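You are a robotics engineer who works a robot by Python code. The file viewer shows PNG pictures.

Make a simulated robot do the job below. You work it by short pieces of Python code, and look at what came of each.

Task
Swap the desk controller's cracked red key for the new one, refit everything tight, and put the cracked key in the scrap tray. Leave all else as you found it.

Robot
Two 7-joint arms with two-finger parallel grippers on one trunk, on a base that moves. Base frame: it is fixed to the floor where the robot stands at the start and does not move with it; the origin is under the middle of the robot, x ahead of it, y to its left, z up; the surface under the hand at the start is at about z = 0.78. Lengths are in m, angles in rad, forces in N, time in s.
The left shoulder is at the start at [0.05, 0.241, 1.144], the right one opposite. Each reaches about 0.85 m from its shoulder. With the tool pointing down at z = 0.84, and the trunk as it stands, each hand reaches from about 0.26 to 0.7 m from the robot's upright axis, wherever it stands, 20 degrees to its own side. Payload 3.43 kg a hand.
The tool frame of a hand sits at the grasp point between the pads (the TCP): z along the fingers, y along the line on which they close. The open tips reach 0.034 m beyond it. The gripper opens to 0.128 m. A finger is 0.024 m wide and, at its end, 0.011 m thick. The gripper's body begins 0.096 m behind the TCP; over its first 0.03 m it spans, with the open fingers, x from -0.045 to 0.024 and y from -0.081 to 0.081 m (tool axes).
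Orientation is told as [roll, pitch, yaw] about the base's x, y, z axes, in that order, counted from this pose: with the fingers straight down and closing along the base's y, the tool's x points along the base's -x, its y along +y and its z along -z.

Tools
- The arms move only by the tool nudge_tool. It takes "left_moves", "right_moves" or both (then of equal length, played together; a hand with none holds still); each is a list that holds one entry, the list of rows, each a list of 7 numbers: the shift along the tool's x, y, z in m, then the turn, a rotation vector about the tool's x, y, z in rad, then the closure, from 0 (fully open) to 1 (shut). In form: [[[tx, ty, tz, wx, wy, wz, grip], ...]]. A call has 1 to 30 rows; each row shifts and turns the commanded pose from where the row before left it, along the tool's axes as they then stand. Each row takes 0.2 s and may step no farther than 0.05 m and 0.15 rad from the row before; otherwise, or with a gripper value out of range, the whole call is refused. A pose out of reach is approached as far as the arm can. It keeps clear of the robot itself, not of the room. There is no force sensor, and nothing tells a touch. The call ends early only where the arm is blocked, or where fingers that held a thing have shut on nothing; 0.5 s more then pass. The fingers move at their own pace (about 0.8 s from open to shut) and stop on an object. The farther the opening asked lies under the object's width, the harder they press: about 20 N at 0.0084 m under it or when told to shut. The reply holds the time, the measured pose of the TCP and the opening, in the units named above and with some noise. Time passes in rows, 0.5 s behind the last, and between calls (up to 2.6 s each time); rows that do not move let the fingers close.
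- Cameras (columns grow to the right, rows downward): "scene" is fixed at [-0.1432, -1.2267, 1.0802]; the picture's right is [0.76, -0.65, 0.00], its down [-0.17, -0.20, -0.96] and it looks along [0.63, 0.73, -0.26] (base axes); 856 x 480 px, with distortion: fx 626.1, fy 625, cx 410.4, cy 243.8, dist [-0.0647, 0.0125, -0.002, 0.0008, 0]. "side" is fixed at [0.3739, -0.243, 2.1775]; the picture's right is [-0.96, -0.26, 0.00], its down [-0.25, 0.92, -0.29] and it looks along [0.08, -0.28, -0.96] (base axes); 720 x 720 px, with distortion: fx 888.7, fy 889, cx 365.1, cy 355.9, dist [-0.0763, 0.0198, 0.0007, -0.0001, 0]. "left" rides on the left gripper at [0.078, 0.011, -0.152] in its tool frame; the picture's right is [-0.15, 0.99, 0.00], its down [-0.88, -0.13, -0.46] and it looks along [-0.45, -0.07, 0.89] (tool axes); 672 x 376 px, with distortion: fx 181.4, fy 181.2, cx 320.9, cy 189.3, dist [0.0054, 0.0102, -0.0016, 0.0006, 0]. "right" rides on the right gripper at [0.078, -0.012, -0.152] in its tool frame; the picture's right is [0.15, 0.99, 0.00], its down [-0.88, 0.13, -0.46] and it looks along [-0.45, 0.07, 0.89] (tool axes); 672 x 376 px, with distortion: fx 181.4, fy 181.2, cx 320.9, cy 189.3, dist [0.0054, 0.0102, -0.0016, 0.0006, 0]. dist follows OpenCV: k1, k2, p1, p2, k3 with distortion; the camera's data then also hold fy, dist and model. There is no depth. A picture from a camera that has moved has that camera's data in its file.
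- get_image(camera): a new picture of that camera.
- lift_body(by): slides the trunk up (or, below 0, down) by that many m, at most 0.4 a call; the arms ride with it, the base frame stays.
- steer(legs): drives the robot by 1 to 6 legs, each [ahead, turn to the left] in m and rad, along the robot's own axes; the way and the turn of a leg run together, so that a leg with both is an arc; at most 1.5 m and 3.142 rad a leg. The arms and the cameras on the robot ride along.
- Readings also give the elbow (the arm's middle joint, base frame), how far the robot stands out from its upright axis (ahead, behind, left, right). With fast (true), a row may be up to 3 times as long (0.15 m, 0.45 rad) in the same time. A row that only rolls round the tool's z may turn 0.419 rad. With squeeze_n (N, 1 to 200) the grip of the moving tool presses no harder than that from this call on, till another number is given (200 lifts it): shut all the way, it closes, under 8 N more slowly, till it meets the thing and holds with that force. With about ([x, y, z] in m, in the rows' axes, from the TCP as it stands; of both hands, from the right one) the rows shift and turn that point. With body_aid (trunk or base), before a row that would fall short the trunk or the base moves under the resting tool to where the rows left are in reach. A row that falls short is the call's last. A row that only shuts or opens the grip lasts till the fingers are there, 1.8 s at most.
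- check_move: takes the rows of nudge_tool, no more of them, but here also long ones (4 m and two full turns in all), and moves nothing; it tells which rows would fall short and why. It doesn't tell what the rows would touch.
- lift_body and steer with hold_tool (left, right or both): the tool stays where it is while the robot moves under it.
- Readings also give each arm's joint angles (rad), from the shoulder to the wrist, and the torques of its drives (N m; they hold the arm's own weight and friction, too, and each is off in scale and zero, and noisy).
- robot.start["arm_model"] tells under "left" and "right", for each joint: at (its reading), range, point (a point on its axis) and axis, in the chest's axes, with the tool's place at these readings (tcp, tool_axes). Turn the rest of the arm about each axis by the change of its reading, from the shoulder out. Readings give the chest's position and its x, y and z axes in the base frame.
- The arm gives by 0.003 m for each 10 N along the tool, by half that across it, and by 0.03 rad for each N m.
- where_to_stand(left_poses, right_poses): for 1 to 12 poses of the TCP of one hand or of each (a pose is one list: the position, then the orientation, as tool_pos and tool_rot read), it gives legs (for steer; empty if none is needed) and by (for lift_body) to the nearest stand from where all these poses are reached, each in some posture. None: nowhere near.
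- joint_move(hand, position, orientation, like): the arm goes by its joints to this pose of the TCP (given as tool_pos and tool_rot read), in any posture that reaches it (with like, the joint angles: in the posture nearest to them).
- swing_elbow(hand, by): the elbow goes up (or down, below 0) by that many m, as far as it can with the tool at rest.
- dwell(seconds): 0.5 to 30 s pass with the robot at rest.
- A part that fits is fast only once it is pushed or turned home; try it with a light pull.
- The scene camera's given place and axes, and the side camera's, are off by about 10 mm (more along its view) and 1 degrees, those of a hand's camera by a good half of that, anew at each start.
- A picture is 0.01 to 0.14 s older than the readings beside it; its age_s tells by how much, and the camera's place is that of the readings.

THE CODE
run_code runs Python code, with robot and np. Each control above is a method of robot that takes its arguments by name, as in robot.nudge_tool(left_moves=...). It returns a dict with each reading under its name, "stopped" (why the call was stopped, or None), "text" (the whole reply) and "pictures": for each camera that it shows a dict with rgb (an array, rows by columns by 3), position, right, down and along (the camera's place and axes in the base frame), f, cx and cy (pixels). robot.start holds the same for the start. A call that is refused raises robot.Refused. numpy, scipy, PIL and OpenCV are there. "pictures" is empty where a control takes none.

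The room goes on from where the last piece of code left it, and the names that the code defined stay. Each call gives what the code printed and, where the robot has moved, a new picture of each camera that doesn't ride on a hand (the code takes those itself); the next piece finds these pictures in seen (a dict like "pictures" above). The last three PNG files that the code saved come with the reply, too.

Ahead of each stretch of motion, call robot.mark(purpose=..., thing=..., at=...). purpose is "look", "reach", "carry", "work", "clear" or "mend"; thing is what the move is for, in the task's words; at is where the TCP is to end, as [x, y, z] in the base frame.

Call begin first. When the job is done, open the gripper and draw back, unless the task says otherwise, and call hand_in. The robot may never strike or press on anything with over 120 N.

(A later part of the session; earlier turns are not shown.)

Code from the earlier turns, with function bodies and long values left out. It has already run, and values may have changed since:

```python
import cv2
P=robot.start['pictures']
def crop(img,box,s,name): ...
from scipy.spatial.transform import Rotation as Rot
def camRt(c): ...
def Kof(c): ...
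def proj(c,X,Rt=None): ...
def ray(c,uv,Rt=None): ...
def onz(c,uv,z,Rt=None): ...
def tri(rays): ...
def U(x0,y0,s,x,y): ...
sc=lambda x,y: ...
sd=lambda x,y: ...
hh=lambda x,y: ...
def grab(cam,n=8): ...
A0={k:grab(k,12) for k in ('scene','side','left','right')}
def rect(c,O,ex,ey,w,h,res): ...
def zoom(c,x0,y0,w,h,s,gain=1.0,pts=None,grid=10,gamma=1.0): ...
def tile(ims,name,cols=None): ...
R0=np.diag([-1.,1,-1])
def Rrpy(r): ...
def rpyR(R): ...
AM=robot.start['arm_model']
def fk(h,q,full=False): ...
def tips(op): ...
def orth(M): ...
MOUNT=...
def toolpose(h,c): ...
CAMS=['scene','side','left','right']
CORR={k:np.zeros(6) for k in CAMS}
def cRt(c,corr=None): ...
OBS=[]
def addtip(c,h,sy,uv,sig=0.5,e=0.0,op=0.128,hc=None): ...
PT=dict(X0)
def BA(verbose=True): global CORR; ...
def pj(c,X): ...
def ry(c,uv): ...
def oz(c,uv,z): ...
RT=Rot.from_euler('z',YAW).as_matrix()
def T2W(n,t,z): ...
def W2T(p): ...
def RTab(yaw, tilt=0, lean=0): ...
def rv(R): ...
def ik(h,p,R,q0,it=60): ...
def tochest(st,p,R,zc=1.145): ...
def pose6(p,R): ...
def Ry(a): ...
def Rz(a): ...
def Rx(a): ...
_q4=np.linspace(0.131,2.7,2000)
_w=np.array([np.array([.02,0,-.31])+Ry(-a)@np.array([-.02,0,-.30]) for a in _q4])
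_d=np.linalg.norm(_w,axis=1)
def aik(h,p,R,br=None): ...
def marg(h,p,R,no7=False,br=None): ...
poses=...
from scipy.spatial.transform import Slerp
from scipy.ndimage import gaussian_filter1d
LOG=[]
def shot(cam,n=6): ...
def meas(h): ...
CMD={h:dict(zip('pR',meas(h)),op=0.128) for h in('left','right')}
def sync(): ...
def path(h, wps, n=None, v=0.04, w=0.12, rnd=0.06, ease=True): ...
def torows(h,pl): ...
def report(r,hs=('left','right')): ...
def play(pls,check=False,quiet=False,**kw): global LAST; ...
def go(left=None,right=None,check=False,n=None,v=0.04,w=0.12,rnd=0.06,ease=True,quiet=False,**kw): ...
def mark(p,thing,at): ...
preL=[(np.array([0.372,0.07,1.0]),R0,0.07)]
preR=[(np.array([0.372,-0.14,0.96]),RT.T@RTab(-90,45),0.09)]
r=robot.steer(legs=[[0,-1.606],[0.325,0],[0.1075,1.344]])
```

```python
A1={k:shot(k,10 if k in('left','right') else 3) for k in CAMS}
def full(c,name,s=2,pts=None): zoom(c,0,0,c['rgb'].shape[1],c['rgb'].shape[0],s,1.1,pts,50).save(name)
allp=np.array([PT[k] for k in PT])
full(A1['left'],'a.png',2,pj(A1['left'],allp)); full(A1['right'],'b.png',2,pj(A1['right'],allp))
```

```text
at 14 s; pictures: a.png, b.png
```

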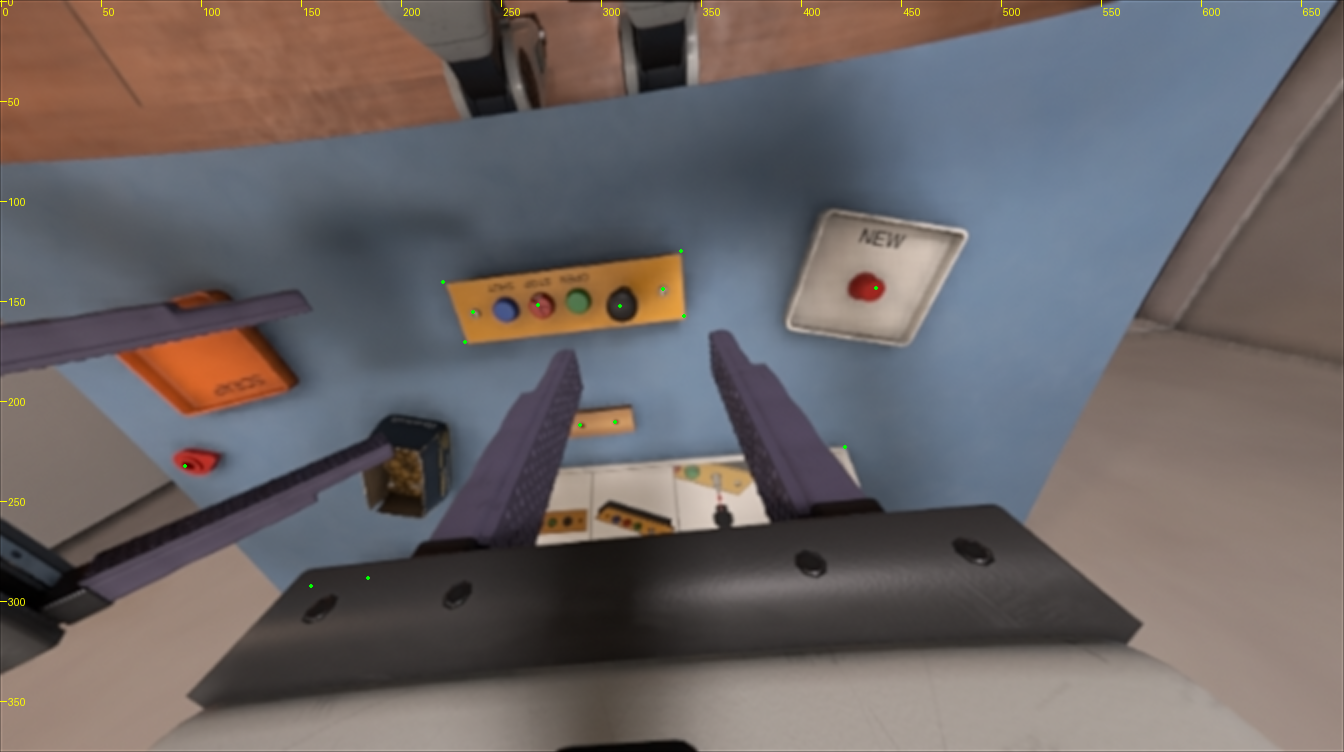

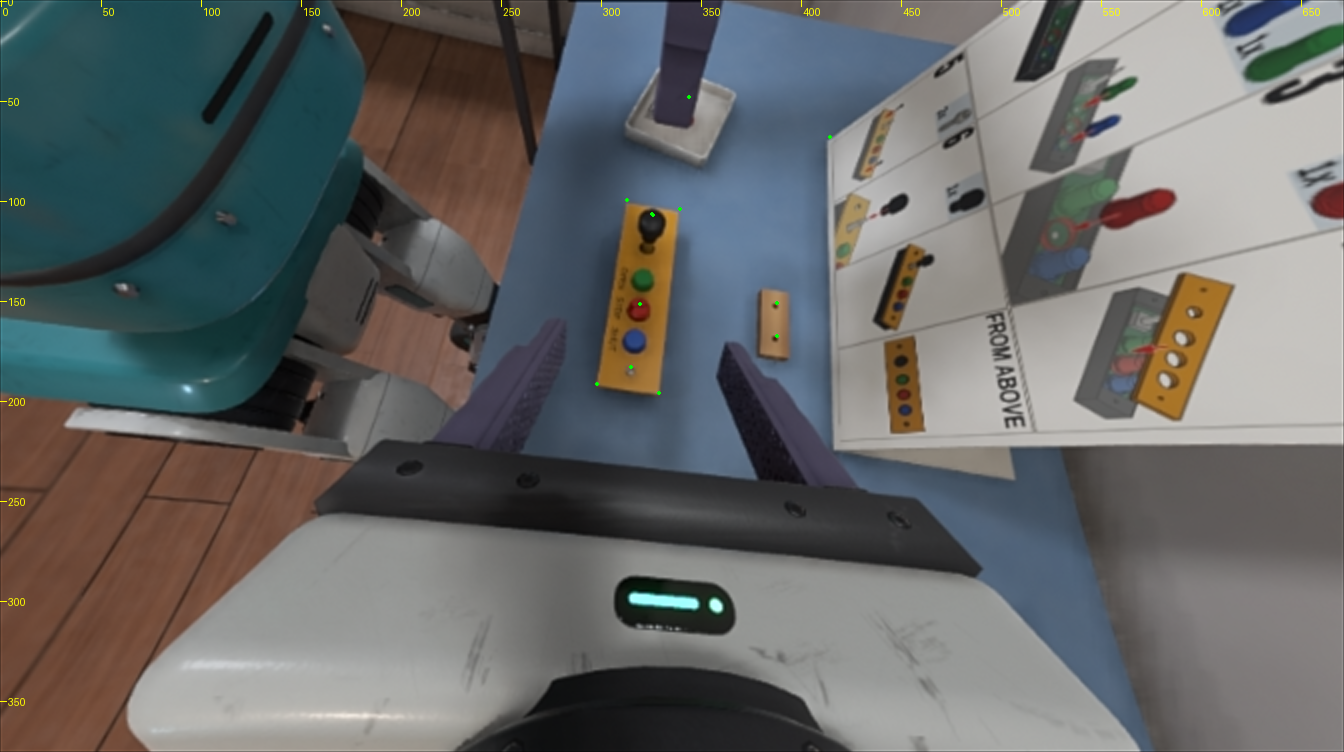

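```python
from scipy.spatial import ConvexHull
from scipy.ndimage import map_coordinates
ANG=np.linspace(0,2*np.pi,32,endpoint=False)
def ring(n,t,z,r): return np.c_[n+r*np.cos(ANG),t+r*np.sin(ANG),np.full(len(ANG),z)]
def verts(kind,x):
    if kind=='box':
        n,t,z,yaw,Wd,L,th=x; V=np.array([[a*Wd/2,b*L/2,-c*th] for a in(-1,1) for b in(-1,1) for c in(0,1)])@Rz(yaw).T+[n,t,z]
    elif kind=='disc': V=ring(*x)
    elif kind=='cyl':
        n,t,z,r,h,ch=x; V=np.vstack([ring(n,t,z,r-ch),ring(n,t,z-ch,r),ring(n,t,z-h,r)])
    return V@RT.T
OBJ={'plate':['box',np.array([.522,-.3733,.811,0,.058,.213,.003]),np.array([.01,.01,.01,.05,.003,.005,.0005])],
 'rack':['box',np.array([.6715,-.374,.792,0,.03,.076,.012]),np.array([.01,.01,.01,.05,.005,.005,.002])],
 'hole1':['disc',np.array([.6715,-.354,.792,.003]),np.array([.01,.01,.01,.001])],
 'hole2':['disc',np.array([.6715,-.394,.792,.003]),np.array([.01,.01,.01,.001])],
 'sA':['cyl',np.array([.5222,-.2853,.815,.0047,.004,.001]),np.array([.01,.01,.01,.001,.0005,.0002])],
 'sB':['cyl',np.array([.5222,-.4607,.815,.0047,.004,.001]),np.array([.01,.01,.01,.001,.0005,.0002])],
 'green':['cyl',np.array([.522,-.3635,.822,.0115,.011,.002]),np.array([.01,.01,.01,.001,.002,.0005])],
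 'redk':['cyl',np.array([.522,-.3975,.822,.0115,.011,.002]),np.array([.01,.01,.01,.001,.002,.0005])],
 'blue':['cyl',np.array([.522,-.4315,.822,.0115,.011,.002]),np.array([.01,.01,.01,.001,.002,.0005])],
 'knobh':['cyl',np.array([.522,-.322,.856,.013,.016,.003]),np.array([.01,.01,.01,.001,.003,.001])]}
def hull(c,V,Rt=None):
    p=proj(c,V,Rt or cRt(c)); H=ConvexHull(p); return p[H.vertices],H.equations
def samp(c,xy): return np.stack([map_coordinates(c['rgbf'][...,k],[xy[...,1],xy[...,0]],order=1,mode='nearest') for k in range(3)],-1)
def edges(c,V,shift=(0,0),rng=2.5,step=1.0,mn=10,test=None):
    hp,_=hull(c,V); hp=hp+shift; hp2=np.vstack([hp,hp[:1]]); d=np.diff(hp2,axis=0); l=np.linalg.norm(d,axis=1); s=np.r_[0,np.cumsum(l)]
    u=np.arange(0,s[-1],max(step,s[-1]/120)); i=np.clip(np.searchsorted(s,u,'right')-1,0,len(l)-1)
    x=hp[i]+d[i]/l[i,None]*(u-s[i])[:,None]; nr=np.c_[d[i,1],-d[i,0]]/l[i,None]
    o=np.arange(-rng,rng+.01,.1); q=x[:,None]+o[None,:,None]*nr[:,None]
    g=np.linalg.norm(samp(c,q+.7*nr[:,None])-samp(c,q-.7*nr[:,None]),axis=2); g=gaussian_filter1d(g,3,axis=1,mode='nearest')
    if test is not None: g=g*test(samp(c,q-1.5*nr[:,None]),samp(c,q+1.5*nr[:,None]))
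    j=g.argmax(1); a=np.arange(len(j)); ok=(j>1)&(j<len(o)-2)&(g.max(1)>mn)
    ok&=(g[a,np.clip(j-1,0,len(o)-1)]>0)&(g[a,np.clip(j+1,0,len(o)-1)]>0)
    return q[a,j][ok]
isor=lambda p:(p[...,0]>1.7*p[...,2])&(p[...,1]>1.3*p[...,2])&(p[...,0]>60)&(p[...,1]>.45*p[...,0])&(p[...,0]>p[...,1])
istab=lambda p:(p[...,2]>p[...,0]*1.05)&(p[...,1]>p[...,0]*.98)
TEST={'plate':lambda i,o:isor(i)&(o[...,0]<1.3*o[...,2]+8),'rack':lambda i,o:(i[...,0]>1.2*i[...,2])&istab(o),
 'green':lambda i,o:isor(o)&(i[...,1]>i[...,0]),'blue':lambda i,o:isor(o)&(i[...,2]>i[...,0]),'redk':lambda i,o:isor(o)&(i[...,0]>2*i[...,1]),
 'knobh':lambda i,o:(i.max(-1)<55)&(o.max(-1)>65)}
def blob(c,X,rad,kind,shift=(0,0)):
    # centroid of a small spot
    p=pj(c,X)[0]+shift; r=rad*c['f']/((X-cRt(c)[1])@cRt(c)[0][:,2])
    for it in range(5):
        g=np.arange(-r-3,r+3.01,.25); q=np.stack(np.meshgrid(g,g),-1); d=np.linalg.norm(q,axis=2); I=samp(c,q+p)
        f=-I.sum(-1) if kind=='dark' else I[...,2]-0.8*I[...,0]
        w=f-np.median(f[(d>r+1.5)&(d<r+2.7)]); w=np.clip(w-.2*w[d<r+1].max(),0,None)*(d<r+1.6)
        p=p+(q*w[...,None]).sum((0,1))/w.sum()
    return p
EOBS=[]
def adde(c,name,shift=(0,0),rng=2.5,keep=None):
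    e=edges(c,verts(*OBJ[name][:2]),shift,rng,test=TEST.get(name))
    if keep is not None and len(e): e=e[keep(e)]
    EOBS[:]=[o for o in EOBS if not(o[0] is c and o[1]==name)]
    if len(e)>4: EOBS.append((c,name,e))
    return e
def addb(c,name,shift=(0,0),sig=.2):
    p=blob(c,PT[name],.0045 if name[0]=='s' else .003,'metal' if name[0]=='s' else 'dark',shift)
    OBS[:]=[o for o in OBS if not(o[0] is c and isinstance(o[1],str) and o[1]==name)]; OBS.append((c,name,p,sig)); return p[None]
def around(c,X,pts,half=None,size=450,gain=1.2,gamma=1):
    p=pj(c,X); lo=p.min(0)-8; hi=p.max(0)+8; m=(lo+hi)/2; hf=half or max(hi-lo)/2
    return zoom(c,m[0]-hf,m[1]-hf,2*hf,2*hf,size/(2*hf),gain,pts,10 if hf<50 else 20,gamma)
OBS[:]=[o for o in OBS if not(isinstance(o[1],str) and o[1] in('pAn','pAf','pBn','pBf','red','knob'))]
ims=[]
for c,sh,bl in [(A0['scene'],(0,0),['screwB','h1','h2']),(A0['side'],(0,0),['screwA','h1','h2']),(A1['side'],(0,0),['screwB']),(A0['left'],(0,0),['screwA','screwB','h1','h2']),(A0['right'],(0,0),['screwA','screwB','h1','h2']),(A1['left'],(.7,.5),['screwA','screwB','h1','h2']),(A1['right'],(0,1.6),['screwB','h1','h2'])]:
    names=['plate'] if c is A1['side'] else ['plate','rack','green','redk','blue','knobh']
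    e=[adde(c,n,sh,2.0) for n in names]+[addb(c,n,sh,.35 if c['cam']=='scene' else .2) for n in bl]
    ims.append(around(c,np.vstack([verts(*OBJ[k][:2]) for k in('plate','rack','knobh')]),np.vstack(e),size=480))
tile(ims,'a.png',3)
```

```text
at 14 s; pictures: a.png
```

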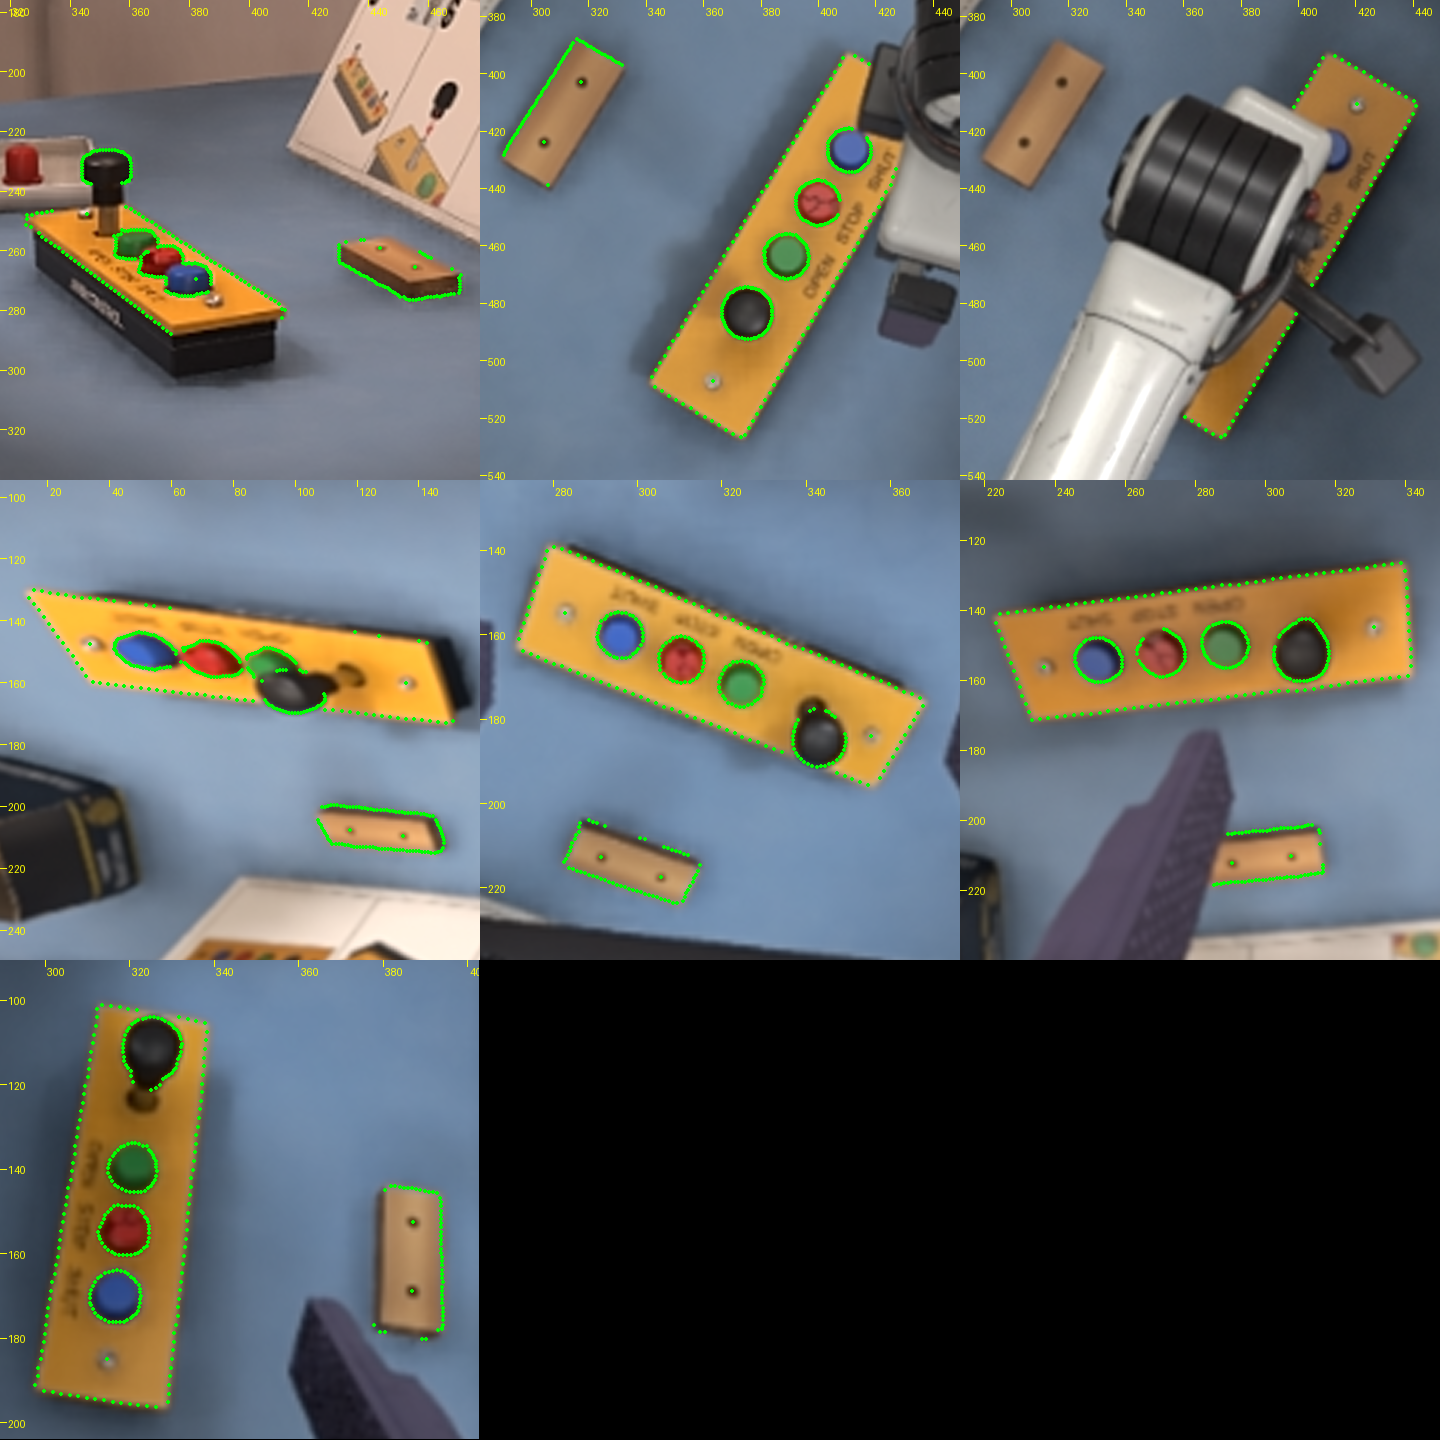

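```python
def setp(c,name,uv,sig=.5):
    OBS[:]=[o for o in OBS if not(o[0] is c and isinstance(o[1],str) and o[1]==name)]; OBS.append((c,name,np.array(uv,float),sig))
setp(A0['scene'],'screwB',(388.1,276.3),.4)
EOBS[:]=[o for o in EOBS if o[1]!='rack']
setp(A1['left'],'ptr',(92.5,232.5),1.0); setp(A1['left'],'card',(422.3,222.5),1.0); setp(A1['right'],'card',(413.5,69.5),1.0)
PRI={k:v[1].copy() for k,v in OBJ.items()}
def BA2(verbose=True,fixcam=False):
    global CORR
    names=sorted({o[1] for o in OBS if isinstance(o[1],str)}); on=sorted({o[1] for o in EOBS})
    for n in names:
        if n not in PT: PT[n]=tri([ry(o[0],o[2]) for o in OBS if isinstance(o[1],str) and o[1]==n])[0]
    for n in on: PRI.setdefault(n,OBJ[n][1].copy())
    blocks=[('c',k,CORR[k]) for k in CAMS]+[('p',n,PT[n]) for n in names]+[('o',n,OBJ[n][1]) for n in on]
    idx={};k0=0
    for a,b,v in blocks: idx[a,b]=np.arange(k0,k0+len(v)); k0+=len(v)
    x=np.concatenate([b[2] for b in blocks]).astype(float)
    F=[]
    def Rt_(c,xc):
        if '_Rt' not in c: c['_Rt']=camRt(c)
        R,t=c['_Rt']; return R@cv2.Rodrigues(xc[:3].copy())[0],t+R@xc[3:6]
    for c,n,uv,sg in OBS:
        if isinstance(n,str): F.append((np.r_[idx['c',c['cam']],idx['p',n]],lambda v,c=c,uv=uv,sg=sg:(proj(c,v[6:],Rt_(c,v))[0]-uv)/sg,1.0,2.5,(c['cam'],n,sg)))
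        else: F.append((idx['c',c['cam']],lambda v,c=c,uv=uv,sg=sg,n=n:(proj(c,n,Rt_(c,v))[0]-uv)/sg,1.0,2.5,(c['cam'],'tip',sg)))
    for c,n,e in EOBS:
        def f(v,c=c,n=n,e=e):
            eq=hull(c,verts(OBJ[n][0],v[6:]),Rt_(c,v))[1]; d=(e@eq[:,:2].T+eq[:,2]).max(1); return (d-.5*np.clip(d,-1,1).mean())/.25
        F.append((np.r_[idx['c',c['cam']],idx['o',n]],f,min(1,(12 if OBJ[n][0]=='box' else 4)/len(e)),1.5,(c['cam'],n,.25)))
    for k in CAMS: F.append((idx['c',k],lambda v,k=k:v/(np.array([.012,.012,.012,.008,.008,.015])*(1 if k in('scene','side') else .55)),1,99,None))
    for n in on: F.append((idx['o',n],lambda v,n=n:(v-PRI[n])/OBJ[n][2],1,99,None))
    for it in range(14):
        H=np.zeros((k0,k0));g=np.zeros(k0)
        for I,f,w,cs,_ in F:
            v=x[I]; r=f(v); J=np.stack([(f(v+1e-5*e_)-r)/1e-5 for e_ in np.eye(len(v))],1)
            ww=w/(1+(r/(cs*(4 if it<3 else 1)))**2); H[np.ix_(I,I)]+=J.T@(J*ww[:,None]); g[I]+=J.T@(ww*r)
        x=x-np.linalg.solve(H+np.eye(k0),g)
    C=np.sqrt(np.diag(np.linalg.inv(H+np.eye(k0))))
    CORR={k:x[idx['c',k]] for k in CAMS}
    for n in names: PT[n]=x[idx['p',n]]
    for n in on: OBJ[n][1]=x[idx['o',n]]
    if verbose:
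        for k in CAMS: print(k,CORR[k],C[idx['c',k]])
        for n in names: print(n,W2T(PT[n]),C[idx['p',n]])
        for n in on: print(n,OBJ[n][1],C[idx['o',n]][:3])
        for I,f,w,cs,tag in F:
            r=f(x[I])
            if tag and (np.median(np.abs(r))>1.5 or tag[1]=='tip' and verbose>1): print('res',tag,(r*tag[2]).round(2) if len(r)==2 else np.median(np.abs(r))*tag[2])
BA2(2)
```

```text
scene [ 0.0024  0.0012  0.007   0.0097 -0.0054 -0.0098] [0.0019 0.0018 0.002  0.0017 0.0019 0.0021]
side [ 0.0055 -0.0037 -0.009  -0.0033 -0.0034  0.0048] [0.0031 0.0037 0.0017 0.0052 0.0043 0.0024]
left [ 0.0064  0.009  -0.0103 -0.0036 -0.0037  0.0064] [0.0021 0.0012 0.0005 0.0004 0.0007 0.0008]
right [ 0.007   0.002   0.0043 -0.0012  0.0044 -0.0102] [0.0018 0.0016 0.0015 0.0006 0.0007 0.0008]
card [ 0.744  -0.0841  0.7848] [0.0016 0.0014 0.0019]
cardT1 [ 0.8949 -0.0874  1.0433] [0.0018 0.0014 0.0022]
cardT2 [ 0.8867 -0.5063  1.0439] [0.0017 0.0014 0.0016]
h1 [ 0.6705 -0.3539  0.7904] [0.0006 0.0004 0.0009]
h2 [ 0.6706 -0.3938  0.7901] [0.0006 0.0004 0.0009]
neck [ 0.897  -0.7567  0.7919] [0.0019 0.0014 0.0019]
new [ 0.5463 -0.0939  0.8067] [0.0012 0.0012 0.0018]
ptr [ 0.6689 -0.8664  0.7933] [0.0011 0.0012 0.0014]
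screwA [ 0.521  -0.2862  0.8137] [0.0004 0.0004 0.0007]
screwB [ 0.5212 -0.4617  0.8134] [0.0004 0.0003 0.0008]
tc1 [0.3717 0.1724 0.7802] [0.0016 0.002  0.0024]
tip [ 0.9132 -0.857   0.7842] [0.0018 0.0015 0.0018]
blue [ 0.5211 -0.4318  0.8204  0.0112  0.0099  0.0024] [0.0003 0.0003 0.0009]
green [ 0.5211 -0.364   0.8203  0.0114  0.0098  0.0024] [0.0003 0.0004 0.0008]
knobh [ 0.5213 -0.3222  0.8545  0.0128  0.0134  0.0031] [0.0003 0.0004 0.0008]
plate [ 0.5213 -0.374   0.8105  0.0013  0.0579  0.2117  0.0036] [0.0003 0.0004 0.0008]
redk [ 0.5212 -0.398   0.8204  0.0114  0.0101  0.0024] [0.0003 0.0004 0.0009]
res ('scene', 'tip', 0.9) [-0.39  0.21]
res ('side', 'tip', 0.9) [-0.13 -0.73]
res ('right', 'tip', 0.9) [-0.04  0.  ]
res ('left', 'tip', 0.5) [2.93 0.46]
res ('left', 'tip', 0.5) [0.88 0.93]
res ('right', 'tip', 0.5) [0.56 0.54]
res ('right', 'tip', 0.5) [-0.35  0.34]
res ('scene', 'tip', 0.7) [ 0.53 -0.13]
res ('scene', 'tip', 0.7) [-0.14 -0.02]
res ('scene', 'tip', 0.7) [ 0.11 -0.72]
res ('scene', 'tip', 0.7) [-1.31 -1.04]
at 14 s; pictures: none, as the robot has not moved
```

```python
def fing(op,zs=(0.034,)): return np.array([[sx*0.012,sy*(op/2+e),z] for sy in(-1,1) for e in (0,0.011) for sx in (-1,1) for z in zs])
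def inW(h,c,X): R,t=toolpose(h,c); return np.atleast_2d(X)@R.T+t
zs=np.arange(0.034,-0.03,-0.008)
ims=[]
for c,h,hc,op in [(A1['left'],'left',A1['left'],.0691),(A1['right'],'right',A1['right'],.0902),(A1['left'],'right',A1['right'],.0902),(A1['right'],'left',A1['left'],.0691),(A1['side'],'right',A1['right'],.0902),(A0['left'],'left',A0['left'],.128)]:
    ims.append(around(c,inW(h,hc,fing(op,(0.034,0.01))),pj(c,inW(h,hc,fing(op,zs))),size=640,gain=1.4))
tile(ims,'a.png',3)
def spot(c,p,r,kind='dark'):
    p=np.array(p,float)
    for it in range(6):
        g=np.arange(-r-3,r+3.01,.25); q=np.stack(np.meshgrid(g,g),-1); d=np.linalg.norm(q,axis=2); I=samp(c,q+p)
        f=-I.sum(-1) if kind=='dark' else I.sum(-1)
        w=f-np.median(f[(d>r+1.5)&(d<r+2.7)]); w=np.clip(w-.2*w[d<r+1].max(),0,None)*(d<r+1.6)
        p=p+(q*w[...,None]).sum((0,1))/w.sum()
    return p
rail={'left':[(159.5,304),(228.5,297),(405,281),(486,275.5)],'right':[(204.5,233.5),(263.5,240),(397,254),(449,259.5)]}
tile([zoom(A1[h],p[0]-14,p[1]-14,28,28,11,2.5,[p],5) for h in rail for p in rail[h]],'b.png',4)
```

```text
at 14 s; pictures: a.png, b.png
```

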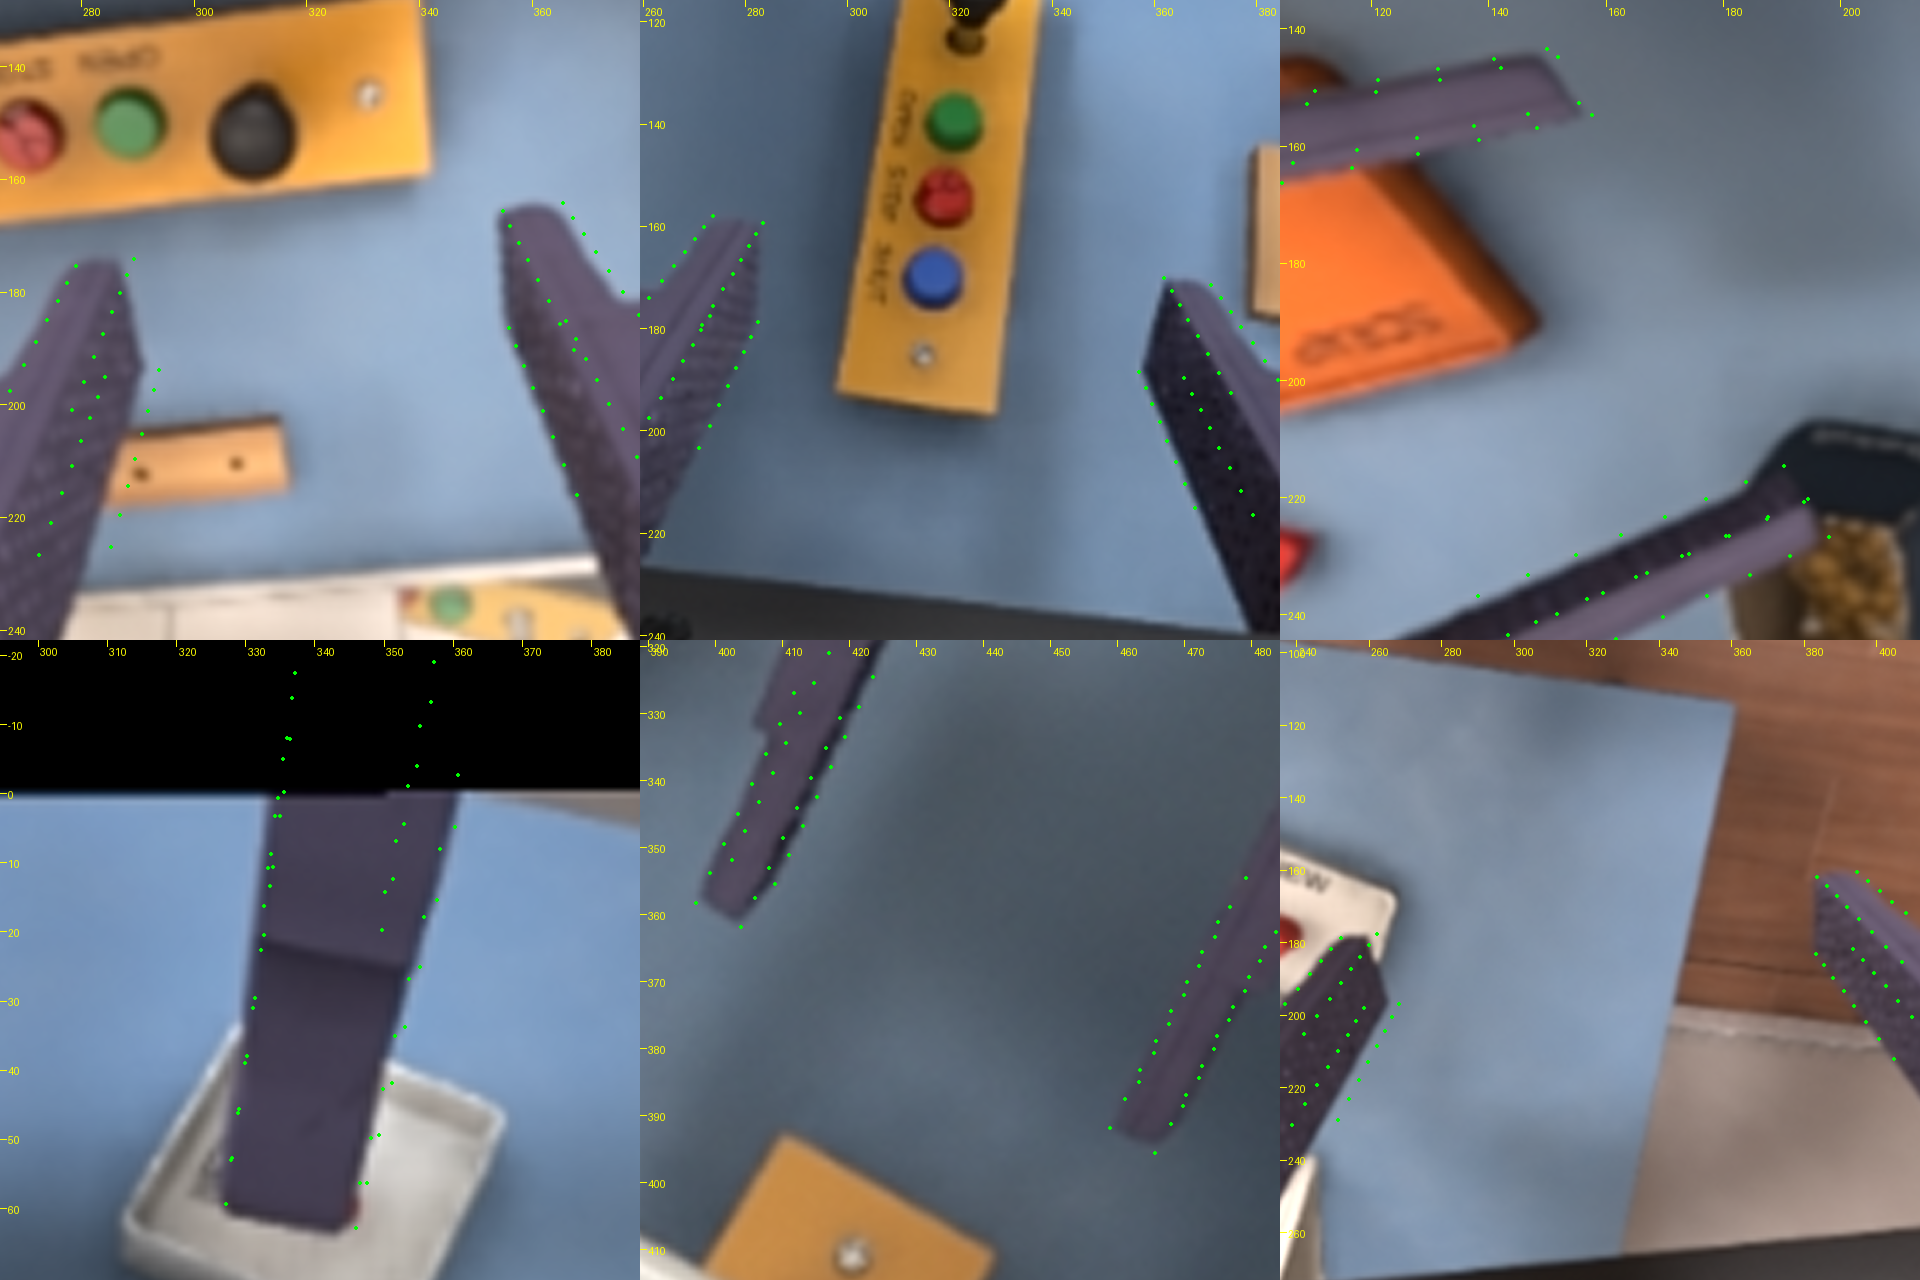

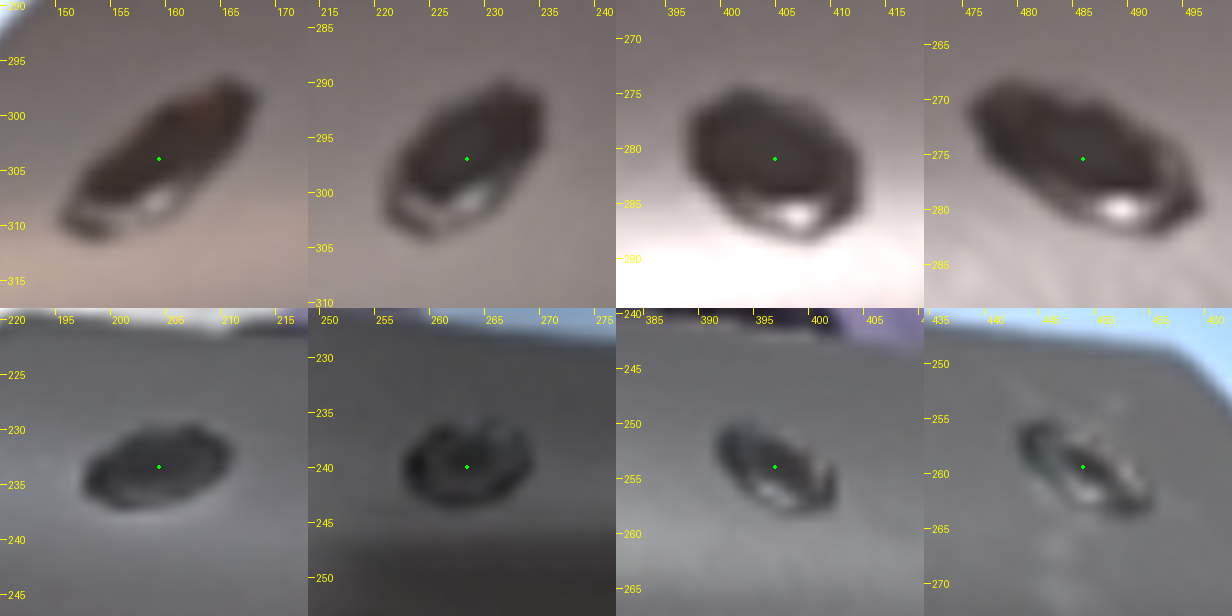

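```python
import inspect
XP={'rail':np.array([0.022,-0.103,0.057,0.03]),'tipg':np.array([0.0,0.0335]),'mleft':np.zeros(3),'mright':np.zeros(3)}
XF=[]  # (list of block keys, function of their values, weight, cauchy scale, tag)
def Rt_(c,xc):
    if '_Rt' not in c: c['_Rt']=camRt(c)
    R,t=c['_Rt']; return R@cv2.Rodrigues(xc[:3].copy())[0],t+R@xc[3:6]
rail={'left':[(159.5,304),(228.3,297),(405,281.3),(486.2,275.4)],'right':[(204.3,233.5),(263.6,239.7),(397,254.3),(449.2,259.7)]}
for h in rail:
    Rh,th=toolpose(h,A1[h])
    XF.append(([('c',h),('x','rail')],lambda v,h=h,Rh=Rh,th=th:((proj(A1[h],np.array([[v[6],y,v[7]] for y in(-v[8],-v[9],v[9],v[8])])@Rh.T+th,Rt_(A1[h],v))-np.array(rail[h]))/.3).ravel(),1,3,(h,'rail',.3)))
OBS[:]=[o for o in OBS if isinstance(o[1],str) or o[0]['cam']=='scene']
def addtip2(c,h,hc,op,sy,uv,e=0,sg=.4):
    Rh,th=toolpose(h,hc)
    XF.append(([('c',c['cam']),('x','tipg')],lambda v:(proj(c,Rh@np.array([0,sy*(op/2+e+v[6]),v[7]])+th,Rt_(c,v))[0]-uv)/sg,1,3,(c['cam'],'ftip'+h,sg)))
for h,sy,uv in (('left',-1,(262.4,187.1)),('left',1,(382.6,171.9)),('right',-1,(265.9,166.6)),('right',1,(375.35,181.35))): addtip2(A0[h],h,A0[h],.128,sy,uv)
addtip2(A1['left'],'left',A1['left'],.0695,-1,(288.5,183.6));addtip2(A1['left'],'left',A1['left'],.0695,1,(354.6,175.3))
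addtip2(A1['right'],'right',A1['right'],.0902,-1,(282.3,168.7));addtip2(A1['right'],'right',A1['right'],.0902,1,(360,179.3))
addtip2(A1['right'],'left',A1['left'],.0695,-1,(335.7,62.5),0.007,.6)
XF.append(([('x','tipg')],lambda v:(v-[0,.0335])/[.0005,.0007],1,99,None))
def BA2(verbose=1,its=14):
    global CORR
    names=sorted({o[1] for o in OBS if isinstance(o[1],str)}); on=sorted({o[1] for o in EOBS})
    for n in names:
        if n not in PT: PT[n]=tri([ry(o[0],o[2]) for o in OBS if isinstance(o[1],str) and o[1]==n])[0]
    for n in on: PRI.setdefault(n,OBJ[n][1].copy())
    blocks=[('c',k,CORR[k]) for k in CAMS]+[('p',n,PT[n]) for n in names]+[('o',n,OBJ[n][1]) for n in on]+[('x',n,XP[n]) for n in XP]
    idx={};k0=0
    for a,b,v in blocks: idx[a,b]=np.arange(k0,k0+len(v)); k0+=len(v)
    x=np.concatenate([b[2] for b in blocks]).astype(float)
    F=[(np.concatenate([idx[k] for k in f[0]]),)+tuple(f[1:]) for f in XF]
    for c,n,uv,sg in OBS:
        if isinstance(n,str): F.append((np.r_[idx['c',c['cam']],idx['p',n]],lambda v,c=c,uv=uv,sg=sg:(proj(c,v[6:],Rt_(c,v))[0]-uv)/sg,1.0,2.5,(c['cam'],n,sg)))
        else: F.append((idx['c',c['cam']],lambda v,c=c,uv=uv,sg=sg,n=n:(proj(c,n,Rt_(c,v))[0]-uv)/sg,1.0,2.5,(c['cam'],'ftip',sg)))
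    for c,n,e in EOBS:
        def f(v,c=c,n=n,e=e):
            eq=hull(c,verts(OBJ[n][0],v[6:]),Rt_(c,v))[1]; d=(e@eq[:,:2].T+eq[:,2]).max(1); return (d-.5*np.clip(d,-1,1).mean())/.25
        F.append((np.r_[idx['c',c['cam']],idx['o',n]],f,min(1,(12 if OBJ[n][0]=='box' else 4)/len(e)),1.5,(c['cam'],n,.25)))
    for k in CAMS: F.append((idx['c',k],lambda v,k=k:v/(np.array([.012,.012,.012,.008,.008,.015])*(1 if k in('scene','side') else .7)),1,99,None))
    for n in on: F.append((idx['o',n],lambda v,n=n:(v-PRI[n])/OBJ[n][2],1,99,None))
    for it in range(its):
        H=np.zeros((k0,k0));g=np.zeros(k0)
        for I,f,w,cs,_ in F:
            v=x[I]; r=f(v); J=np.stack([(f(v+1e-5*e_)-r)/1e-5 for e_ in np.eye(len(v))],1)
            ww=w/(1+(r/(cs*(30 if it<3 else 1)))**2); H[np.ix_(I,I)]+=J.T@(J*ww[:,None]); g[I]+=J.T@(ww*r)
        x=x-np.linalg.solve(H+np.eye(k0),g)
    C=np.sqrt(np.diag(np.linalg.inv(H+np.eye(k0))))
    CORR={k:x[idx['c',k]] for k in CAMS}
    for n in names: PT[n]=x[idx['p',n]]
    for n in on: OBJ[n][1]=x[idx['o',n]]
    for n in XP: XP[n]=x[idx['x',n]]
    if verbose:
        for k in CAMS: print(k,CORR[k],C[idx['c',k]])
        for n in names: 
            if not n.startswith(('card','tc','_')): print(n,W2T(PT[n]),C[idx['p',n]])
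        for n in on: print(n,OBJ[n][1],C[idx['o',n]][:3])
        print(XP)
        for I,f,w,cs,tag in F:
            r=f(x[I])
            if tag and (np.median(np.abs(r))>1.5 or tag[1].startswith(('ftip','rail')) and verbose>1): print('res',tag,(r*tag[2]).round(2) if len(r)<=8 else np.median(np.abs(r))*tag[2])
del XP['mleft'],XP['mright']
BA2(2)
```

```text
scene [ 0.003   0.0007  0.0078  0.0105 -0.0034 -0.0119] [0.002  0.0017 0.0019 0.0017 0.0019 0.0019]
side [ 0.0057 -0.0047 -0.0088 -0.0033 -0.0023  0.0023] [0.003  0.0037 0.0016 0.0052 0.0042 0.0023]
left [ 0.0058  0.0082 -0.0111 -0.0017 -0.0043  0.0085] [0.0015 0.0009 0.0004 0.0002 0.0005 0.0006]
right [ 0.0047  0.0033  0.0039 -0.001   0.0036 -0.0097] [0.0012 0.001  0.001  0.0003 0.0004 0.0006]
h1 [ 0.6717 -0.3527  0.7884] [0.0004 0.0003 0.0006]
h2 [ 0.6719 -0.3926  0.7881] [0.0004 0.0003 0.0006]
neck [ 0.8993 -0.757   0.7893] [0.0018 0.0014 0.0017]
new [ 0.547  -0.0919  0.8052] [0.0011 0.0011 0.0018]
ptr [ 0.6705 -0.867   0.7906] [0.001  0.0011 0.0011]
screwA [ 0.5217 -0.2847  0.8119] [0.0003 0.0003 0.0006]
screwB [ 0.522  -0.4608  0.8113] [0.0002 0.0002 0.0005]
tip [ 0.9156 -0.8577  0.7815] [0.0016 0.0014 0.0015]
blue [ 0.5219 -0.4308  0.8184  0.0112  0.01    0.0024] [0.0002 0.0002 0.0007]
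green [ 0.5218 -0.3627  0.8184  0.0114  0.0098  0.0024] [0.0002 0.0003 0.0006]
knobh [ 0.522  -0.3209  0.8528  0.0128  0.0135  0.0032] [0.0002 0.0003 0.0007]
plate [ 0.5221 -0.3728  0.8085  0.0014  0.0581  0.2122  0.0036] [0.0002 0.0002 0.0005]
redk [ 0.522  -0.3968  0.8184  0.0114  0.01    0.0024] [0.0002 0.0002 0.0007]
{'rail': array([ 0.024 , -0.1048,  0.0521,  0.0286]), 'tipg': array([0.0009, 0.036 ])}
res ('left', 'rail', 0.3) [-0.13  0.24  0.21  0.02  0.18 -0.01 -0.09 -0.26]
res ('right', 'rail', 0.3) [-0.04  0.02  0.12  0.07  0.17 -0.2  -0.15  0.14]
res ('left', 'ftipleft', 0.4) [0.43 0.12]
res ('left', 'ftipleft', 0.4) [0.25 0.43]
res ('right', 'ftipright', 0.4) [-0.37  0.01]
res ('right', 'ftipright', 0.4) [-0.34 -0.  ]
res ('left', 'ftipleft', 0.4) [0.56 0.39]
res ('left', 'ftipleft', 0.4) [0.34 0.52]
res ('right', 'ftipright', 0.4) [-0.24  0.16]
res ('right', 'ftipright', 0.4) [-0.38 -0.01]
res ('right', 'ftipleft', 0.6) [ 0.53 -1.81]
res ('scene', 'ftip', 0.7) [ 0.65 -0.32]
res ('scene', 'ftip', 0.7) [-0.08 -0.29]
res ('scene', 'ftip', 0.7) [-0.01 -1.38]
res ('scene', 'ftip', 0.7) [-1.62 -1.9 ]
at 14 s; pictures: none, as the robot has not moved
```

```python
for h in ('left','right'):
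    Rt=orth(np.array(AM[h]['tool_axes']).T); Rc,tc=camRt(P[h])
    MOUNT[h]=(Rt.T@Rc,Rt.T@(tc-np.array(AM[h]['tcp'])-np.array([0,0,1.1451])))
print(MOUNT)
XF.clear(); OBS[:]=[o for o in OBS if isinstance(o[1],str)]
for h in rail:
    Rh,th=toolpose(h,A1[h])
    XF.append(([('c',h),('x','rail')],lambda v,h=h,Rh=Rh,th=th:((proj(A1[h],np.array([[v[6],y,v[7]] for y in(-v[8],-v[9],v[9],v[8])])@Rh.T+th,Rt_(A1[h],v))-np.array(rail[h]))/.3).ravel(),1,3,(h,'rail',.3)))
for h,sy,uv in (('left',-1,(262.4,187.1)),('left',1,(382.6,171.9)),('right',-1,(265.9,166.6)),('right',1,(375.35,181.35))): addtip2(A0[h],h,A0[h],.128,sy,uv)
addtip2(A1['left'],'left',A1['left'],.0695,-1,(288.5,183.6));addtip2(A1['left'],'left',A1['left'],.0695,1,(354.6,175.3))
addtip2(A1['right'],'right',A1['right'],.0902,-1,(282.3,168.7));addtip2(A1['right'],'right',A1['right'],.0902,1,(360,179.3))
addtip2(A1['right'],'left',A1['left'],.0695,-1,(335.7,62.5),0.009,.6)
for h,sy,uv in (('left',1,(221.3,114.7)),('left',-1,(251.3,117.1)),('right',1,(302.7,141.0)),('right',-1,(358.8,148.6))): addtip2(A0['scene'],h,A0[h],.128,sy,uv,0.004,.6)
addtip2(A1['side'],'right',A1['right'],.0902,1,(400.7,359.2),0.005,.7);addtip2(A1['side'],'right',A1['right'],.0902,-1,(462.7,392.7),0.005,.7)
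XF.append(([('x','tipg')],lambda v:(v-[0,.0338])/[.0004,.0003],1,99,None))
BA2(2); sync()
```

```text
{'left': (array([[-0.1468, -0.8807, -0.4503],
       [ 0.9892, -0.1302, -0.0678],
       [ 0.0011, -0.4554,  0.8903]]), array([ 0.0779,  0.0107, -0.1515])), 'right': (array([[ 0.147 , -0.8809, -0.4499],
       [ 0.9891,  0.1311,  0.0665],
       [ 0.0004, -0.4548,  0.8906]]), array([ 0.0781, -0.0123, -0.1527]))}
scene [ 0.0029  0.0016  0.0072  0.0098 -0.0031 -0.0124] [0.0017 0.0016 0.0018 0.0016 0.0016 0.0018]
side [ 0.0018 -0.0084 -0.0083  0.0016 -0.008  -0.0003] [0.0028 0.0034 0.0015 0.0048 0.004  0.0023]
left [ 0.0078  0.0096 -0.0111 -0.0015 -0.0035  0.008 ] [0.0014 0.0009 0.0004 0.0002 0.0004 0.0006]
right [ 0.0056  0.0028  0.0037 -0.0006  0.0039 -0.0089] [0.0011 0.001  0.001  0.0003 0.0004 0.0006]
h1 [ 0.6721 -0.3523  0.7877] [0.0004 0.0003 0.0006]
h2 [ 0.6723 -0.3923  0.7874] [0.0004 0.0003 0.0006]
neck [ 0.9002 -0.7569  0.7889] [0.0018 0.0013 0.0016]
new [ 0.5473 -0.0911  0.8046] [0.0011 0.0011 0.0018]
ptr [ 0.671  -0.8669  0.79  ] [0.001  0.0011 0.0011]
screwA [ 0.5218 -0.2843  0.8116] [0.0003 0.0003 0.0006]
screwB [ 0.5222 -0.4606  0.8109] [0.0002 0.0002 0.0005]
tip [ 0.9166 -0.8576  0.781 ] [0.0016 0.0013 0.0015]
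blue [ 0.5221 -0.4306  0.818   0.0112  0.0101  0.0024] [0.0002 0.0002 0.0006]
green [ 0.522  -0.3625  0.8179  0.0114  0.0099  0.0024] [0.0002 0.0003 0.0006]
knobh [ 0.5222 -0.3206  0.8523  0.0129  0.0135  0.0032] [0.0002 0.0003 0.0007]
plate [ 0.5222 -0.3726  0.8079  0.0017  0.0582  0.2125  0.0036] [0.0002 0.0002 0.0005]
redk [ 0.5222 -0.3966  0.8179  0.0114  0.0101  0.0024] [0.0002 0.0002 0.0007]
{'rail': array([ 0.0239, -0.1054,  0.0518,  0.0284]), 'tipg': array([0.0007, 0.0349])}
res ('left', 'rail', 0.3) [-0.16  0.27  0.28  0.04  0.28 -0.04 -0.06 -0.3 ]
res ('right', 'rail', 0.3) [ 0.04 -0.05  0.12  0.04  0.11 -0.16 -0.17  0.22]
res ('left', 'ftipleft', 0.4) [0.33 0.25]
res ('left', 'ftipleft', 0.4) [0.28 0.59]
res ('right', 'ftipright', 0.4) [-0.35  0.02]
res ('right', 'ftipright', 0.4) [-0.19  0.05]
res ('left', 'ftipleft', 0.4) [0.59 0.51]
res ('left', 'ftipleft', 0.4) [0.25 0.68]
res ('right', 'ftipright', 0.4) [-0.15  0.18]
res ('right', 'ftipright', 0.4) [-0.32  0.03]
res ('right', 'ftipleft', 0.6) [ 0.49 -2.76]
res ('scene', 'ftipleft', 0.6) [ 0.34 -0.19]
res ('scene', 'ftipleft', 0.6) [-0.08 -0.05]
res ('scene', 'ftipright', 0.6) [-0.22 -0.35]
res ('scene', 'ftipright', 0.6) [-1.3  -0.62]
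res ('side', 'ftipright', 0.7) [ 2.41 -1.88]
res ('side', 'ftipright', 0.7) [ 1.65 -1.96]
at 14 s; pictures: none, as the robot has not moved
```

```python
XF[:]=[f for f in XF if not(f[4] and (f[4][0]=='side' or f[4][:2]==('right','ftipleft')))]
def addtip2(c,h,hc,op,sy,uv,e=0,sg=.4,x=0):
    Rh,th=toolpose(h,hc)
    XF.append(([('c',c['cam']),('x','tipg')],lambda v:(proj(c,Rh@np.array([x,sy*(op/2+e+v[6]),v[7]])+th,Rt_(c,v))[0]-uv)/sg,1,3,(c['cam'],'ftip'+h,sg)))
addtip2(A1['side'],'right',A1['right'],.0902,1,(400.7,359.2),0.005,.7,.0115);addtip2(A1['side'],'right',A1['right'],.0902,-1,(462.7,392.7),0.005,.7,.0115)
addtip2(A1['right'],'left',A1['left'],.0695,-1,(335.7,62.5),0.010,.8)
addtip2(A1['left'],'right',A1['right'],.0902,-1,(155.8,154.3),0.0,.8,.0115);addtip2(A1['left'],'right',A1['right'],.0902,1,(195,224),0.005,.8,.0115)
BA2(2)
```

```text
scene [ 0.0027  0.0007  0.0078  0.0106 -0.0031 -0.0121] [0.0018 0.0016 0.0018 0.0016 0.0017 0.0018]
side [ 0.0069 -0.0062 -0.0088 -0.0016 -0.0003  0.0027] [0.0027 0.0032 0.0014 0.0044 0.0037 0.0022]
left [ 0.0082  0.0097 -0.0112 -0.0015 -0.0034  0.0083] [0.0013 0.0009 0.0004 0.0002 0.0004 0.0005]
right [ 0.0057  0.003   0.0036 -0.0006  0.0039 -0.0085] [0.001  0.0009 0.0011 0.0003 0.0004 0.0006]
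h1 [ 0.6721 -0.3522  0.7874] [0.0004 0.0003 0.0006]
h2 [ 0.6723 -0.3922  0.7871] [0.0004 0.0003 0.0006]
neck [ 0.9    -0.7568  0.7885] [0.0018 0.0013 0.0016]
new [ 0.5472 -0.0915  0.8044] [0.0011 0.0011 0.0018]
ptr [ 0.6711 -0.8668  0.7896] [0.001  0.0011 0.0011]
screwA [ 0.5219 -0.2843  0.8113] [0.0003 0.0003 0.0005]
screwB [ 0.5223 -0.4604  0.8106] [0.0002 0.0002 0.0005]
tip [ 0.9165 -0.8575  0.7806] [0.0016 0.0013 0.0014]
blue [ 0.5222 -0.4304  0.8177  0.0112  0.0101  0.0024] [0.0002 0.0002 0.0006]
green [ 0.5221 -0.3623  0.8177  0.0114  0.0099  0.0024] [0.0002 0.0003 0.0006]
knobh [ 0.5222 -0.3205  0.852   0.0128  0.0135  0.0033] [0.0002 0.0003 0.0007]
plate [ 0.5223 -0.3725  0.8077  0.0018  0.0581  0.2123  0.0036] [0.0002 0.0002 0.0005]
redk [ 0.5223 -0.3965  0.8176  0.0114  0.01    0.0024] [0.0002 0.0002 0.0007]
{'rail': array([ 0.0238, -0.1051,  0.0516,  0.0283]), 'tipg': array([0.0005, 0.0347])}
res ('left', 'rail', 0.3) [-0.17  0.28  0.28  0.04  0.26 -0.03 -0.09 -0.3 ]
res ('right', 'rail', 0.3) [ 0.02 -0.05  0.12  0.03  0.13 -0.16 -0.16  0.22]
res ('left', 'ftipleft', 0.4) [0.29 0.32]
res ('left', 'ftipleft', 0.4) [0.32 0.66]
res ('right', 'ftipright', 0.4) [-0.42  0.04]
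res ('right', 'ftipright', 0.4) [-0.17  0.09]
res ('left', 'ftipleft', 0.4) [0.62 0.58]
res ('left', 'ftipleft', 0.4) [0.21 0.76]
res ('right', 'ftipright', 0.4) [-0.17  0.2 ]
res ('right', 'ftipright', 0.4) [-0.34  0.06]
res ('scene', 'ftipleft', 0.6) [ 0.43 -0.29]
res ('scene', 'ftipleft', 0.6) [-0.08 -0.19]
res ('scene', 'ftipright', 0.6) [-0.28 -0.56]
res ('scene', 'ftipright', 0.6) [-1.52 -0.92]
res ('side', 'ftipright', 0.7) [0.35 0.42]
res ('side', 'ftipright', 0.7) [0.03 0.59]
res ('right', 'ftipleft', 0.8) [ 0.48 -2.66]
res ('left', 'ftipright', 0.8) [-0.41 -0.47]
res ('left', 'ftipright', 0.8) [-0.29 -0.49]
at 14 s; pictures: none, as the robot has not moved
```

```python
RS=RTab(-90,50); pS=T2W(.5222,-.398,.826)
L=[(T2W(.5222,-.3208,.92),RTab(0),.05),(T2W(.5222,-.3208,.873),None,.045)]
Rr=[(pS+T2W(0,-.025,.04),RS,.082),(pS,None,.078)]
r=go(left=L,right=Rr,check=True,v=.03)
if 'every row' in r['text']:
    mark('reach','knob',L[-1][0]); go(left=L,right=Rr,v=.03)
    A2={k:shot(k,10 if k in('left','right') else 3) for k in CAMS}
    allp=np.array([PT[k] for k in('screwA','screwB','h1','h2','new')]+list(verts(*OBJ['plate'][:2])))
    full(A2['left'],'a.png',2,pj(A2['left'],allp)); full(A2['right'],'b.png',2,pj(A2['right'],allp))
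    zoom(A2['scene'],300,190,140,120,7,1.4).save('c.png')
```

```text
8 rows: every row is in reach
t 15.6 stopped None chest [0.0468, -0.4046, 1.1449]
left T [ 0.522  -0.3208  0.8726] err mm [-0.21 -0.01 -0.44] mrad [-5.  -1.1  0.3] open 0.0459
   q [1.524, 0.426, -1.641, 1.951, -1.644, 1.496, -1.627] tq [12.56, -0.64, 6.58, 1.23, -0.22, -0.05, 0.08]
right T [ 0.5224 -0.3975  0.8272] err mm [0.24 0.48 1.18] mrad [ 3.4 -1.4 -0.3] open 0.0781
   q [0.675, 0.808, -1.065, 2.009, 1.487, -0.895, 2.433] tq [9.4, 1.82, 5.6, 3.67, 0.33, 0.6, 0.05]
at 16 s; pictures: scene, side, a.png, b.png, c.png
```

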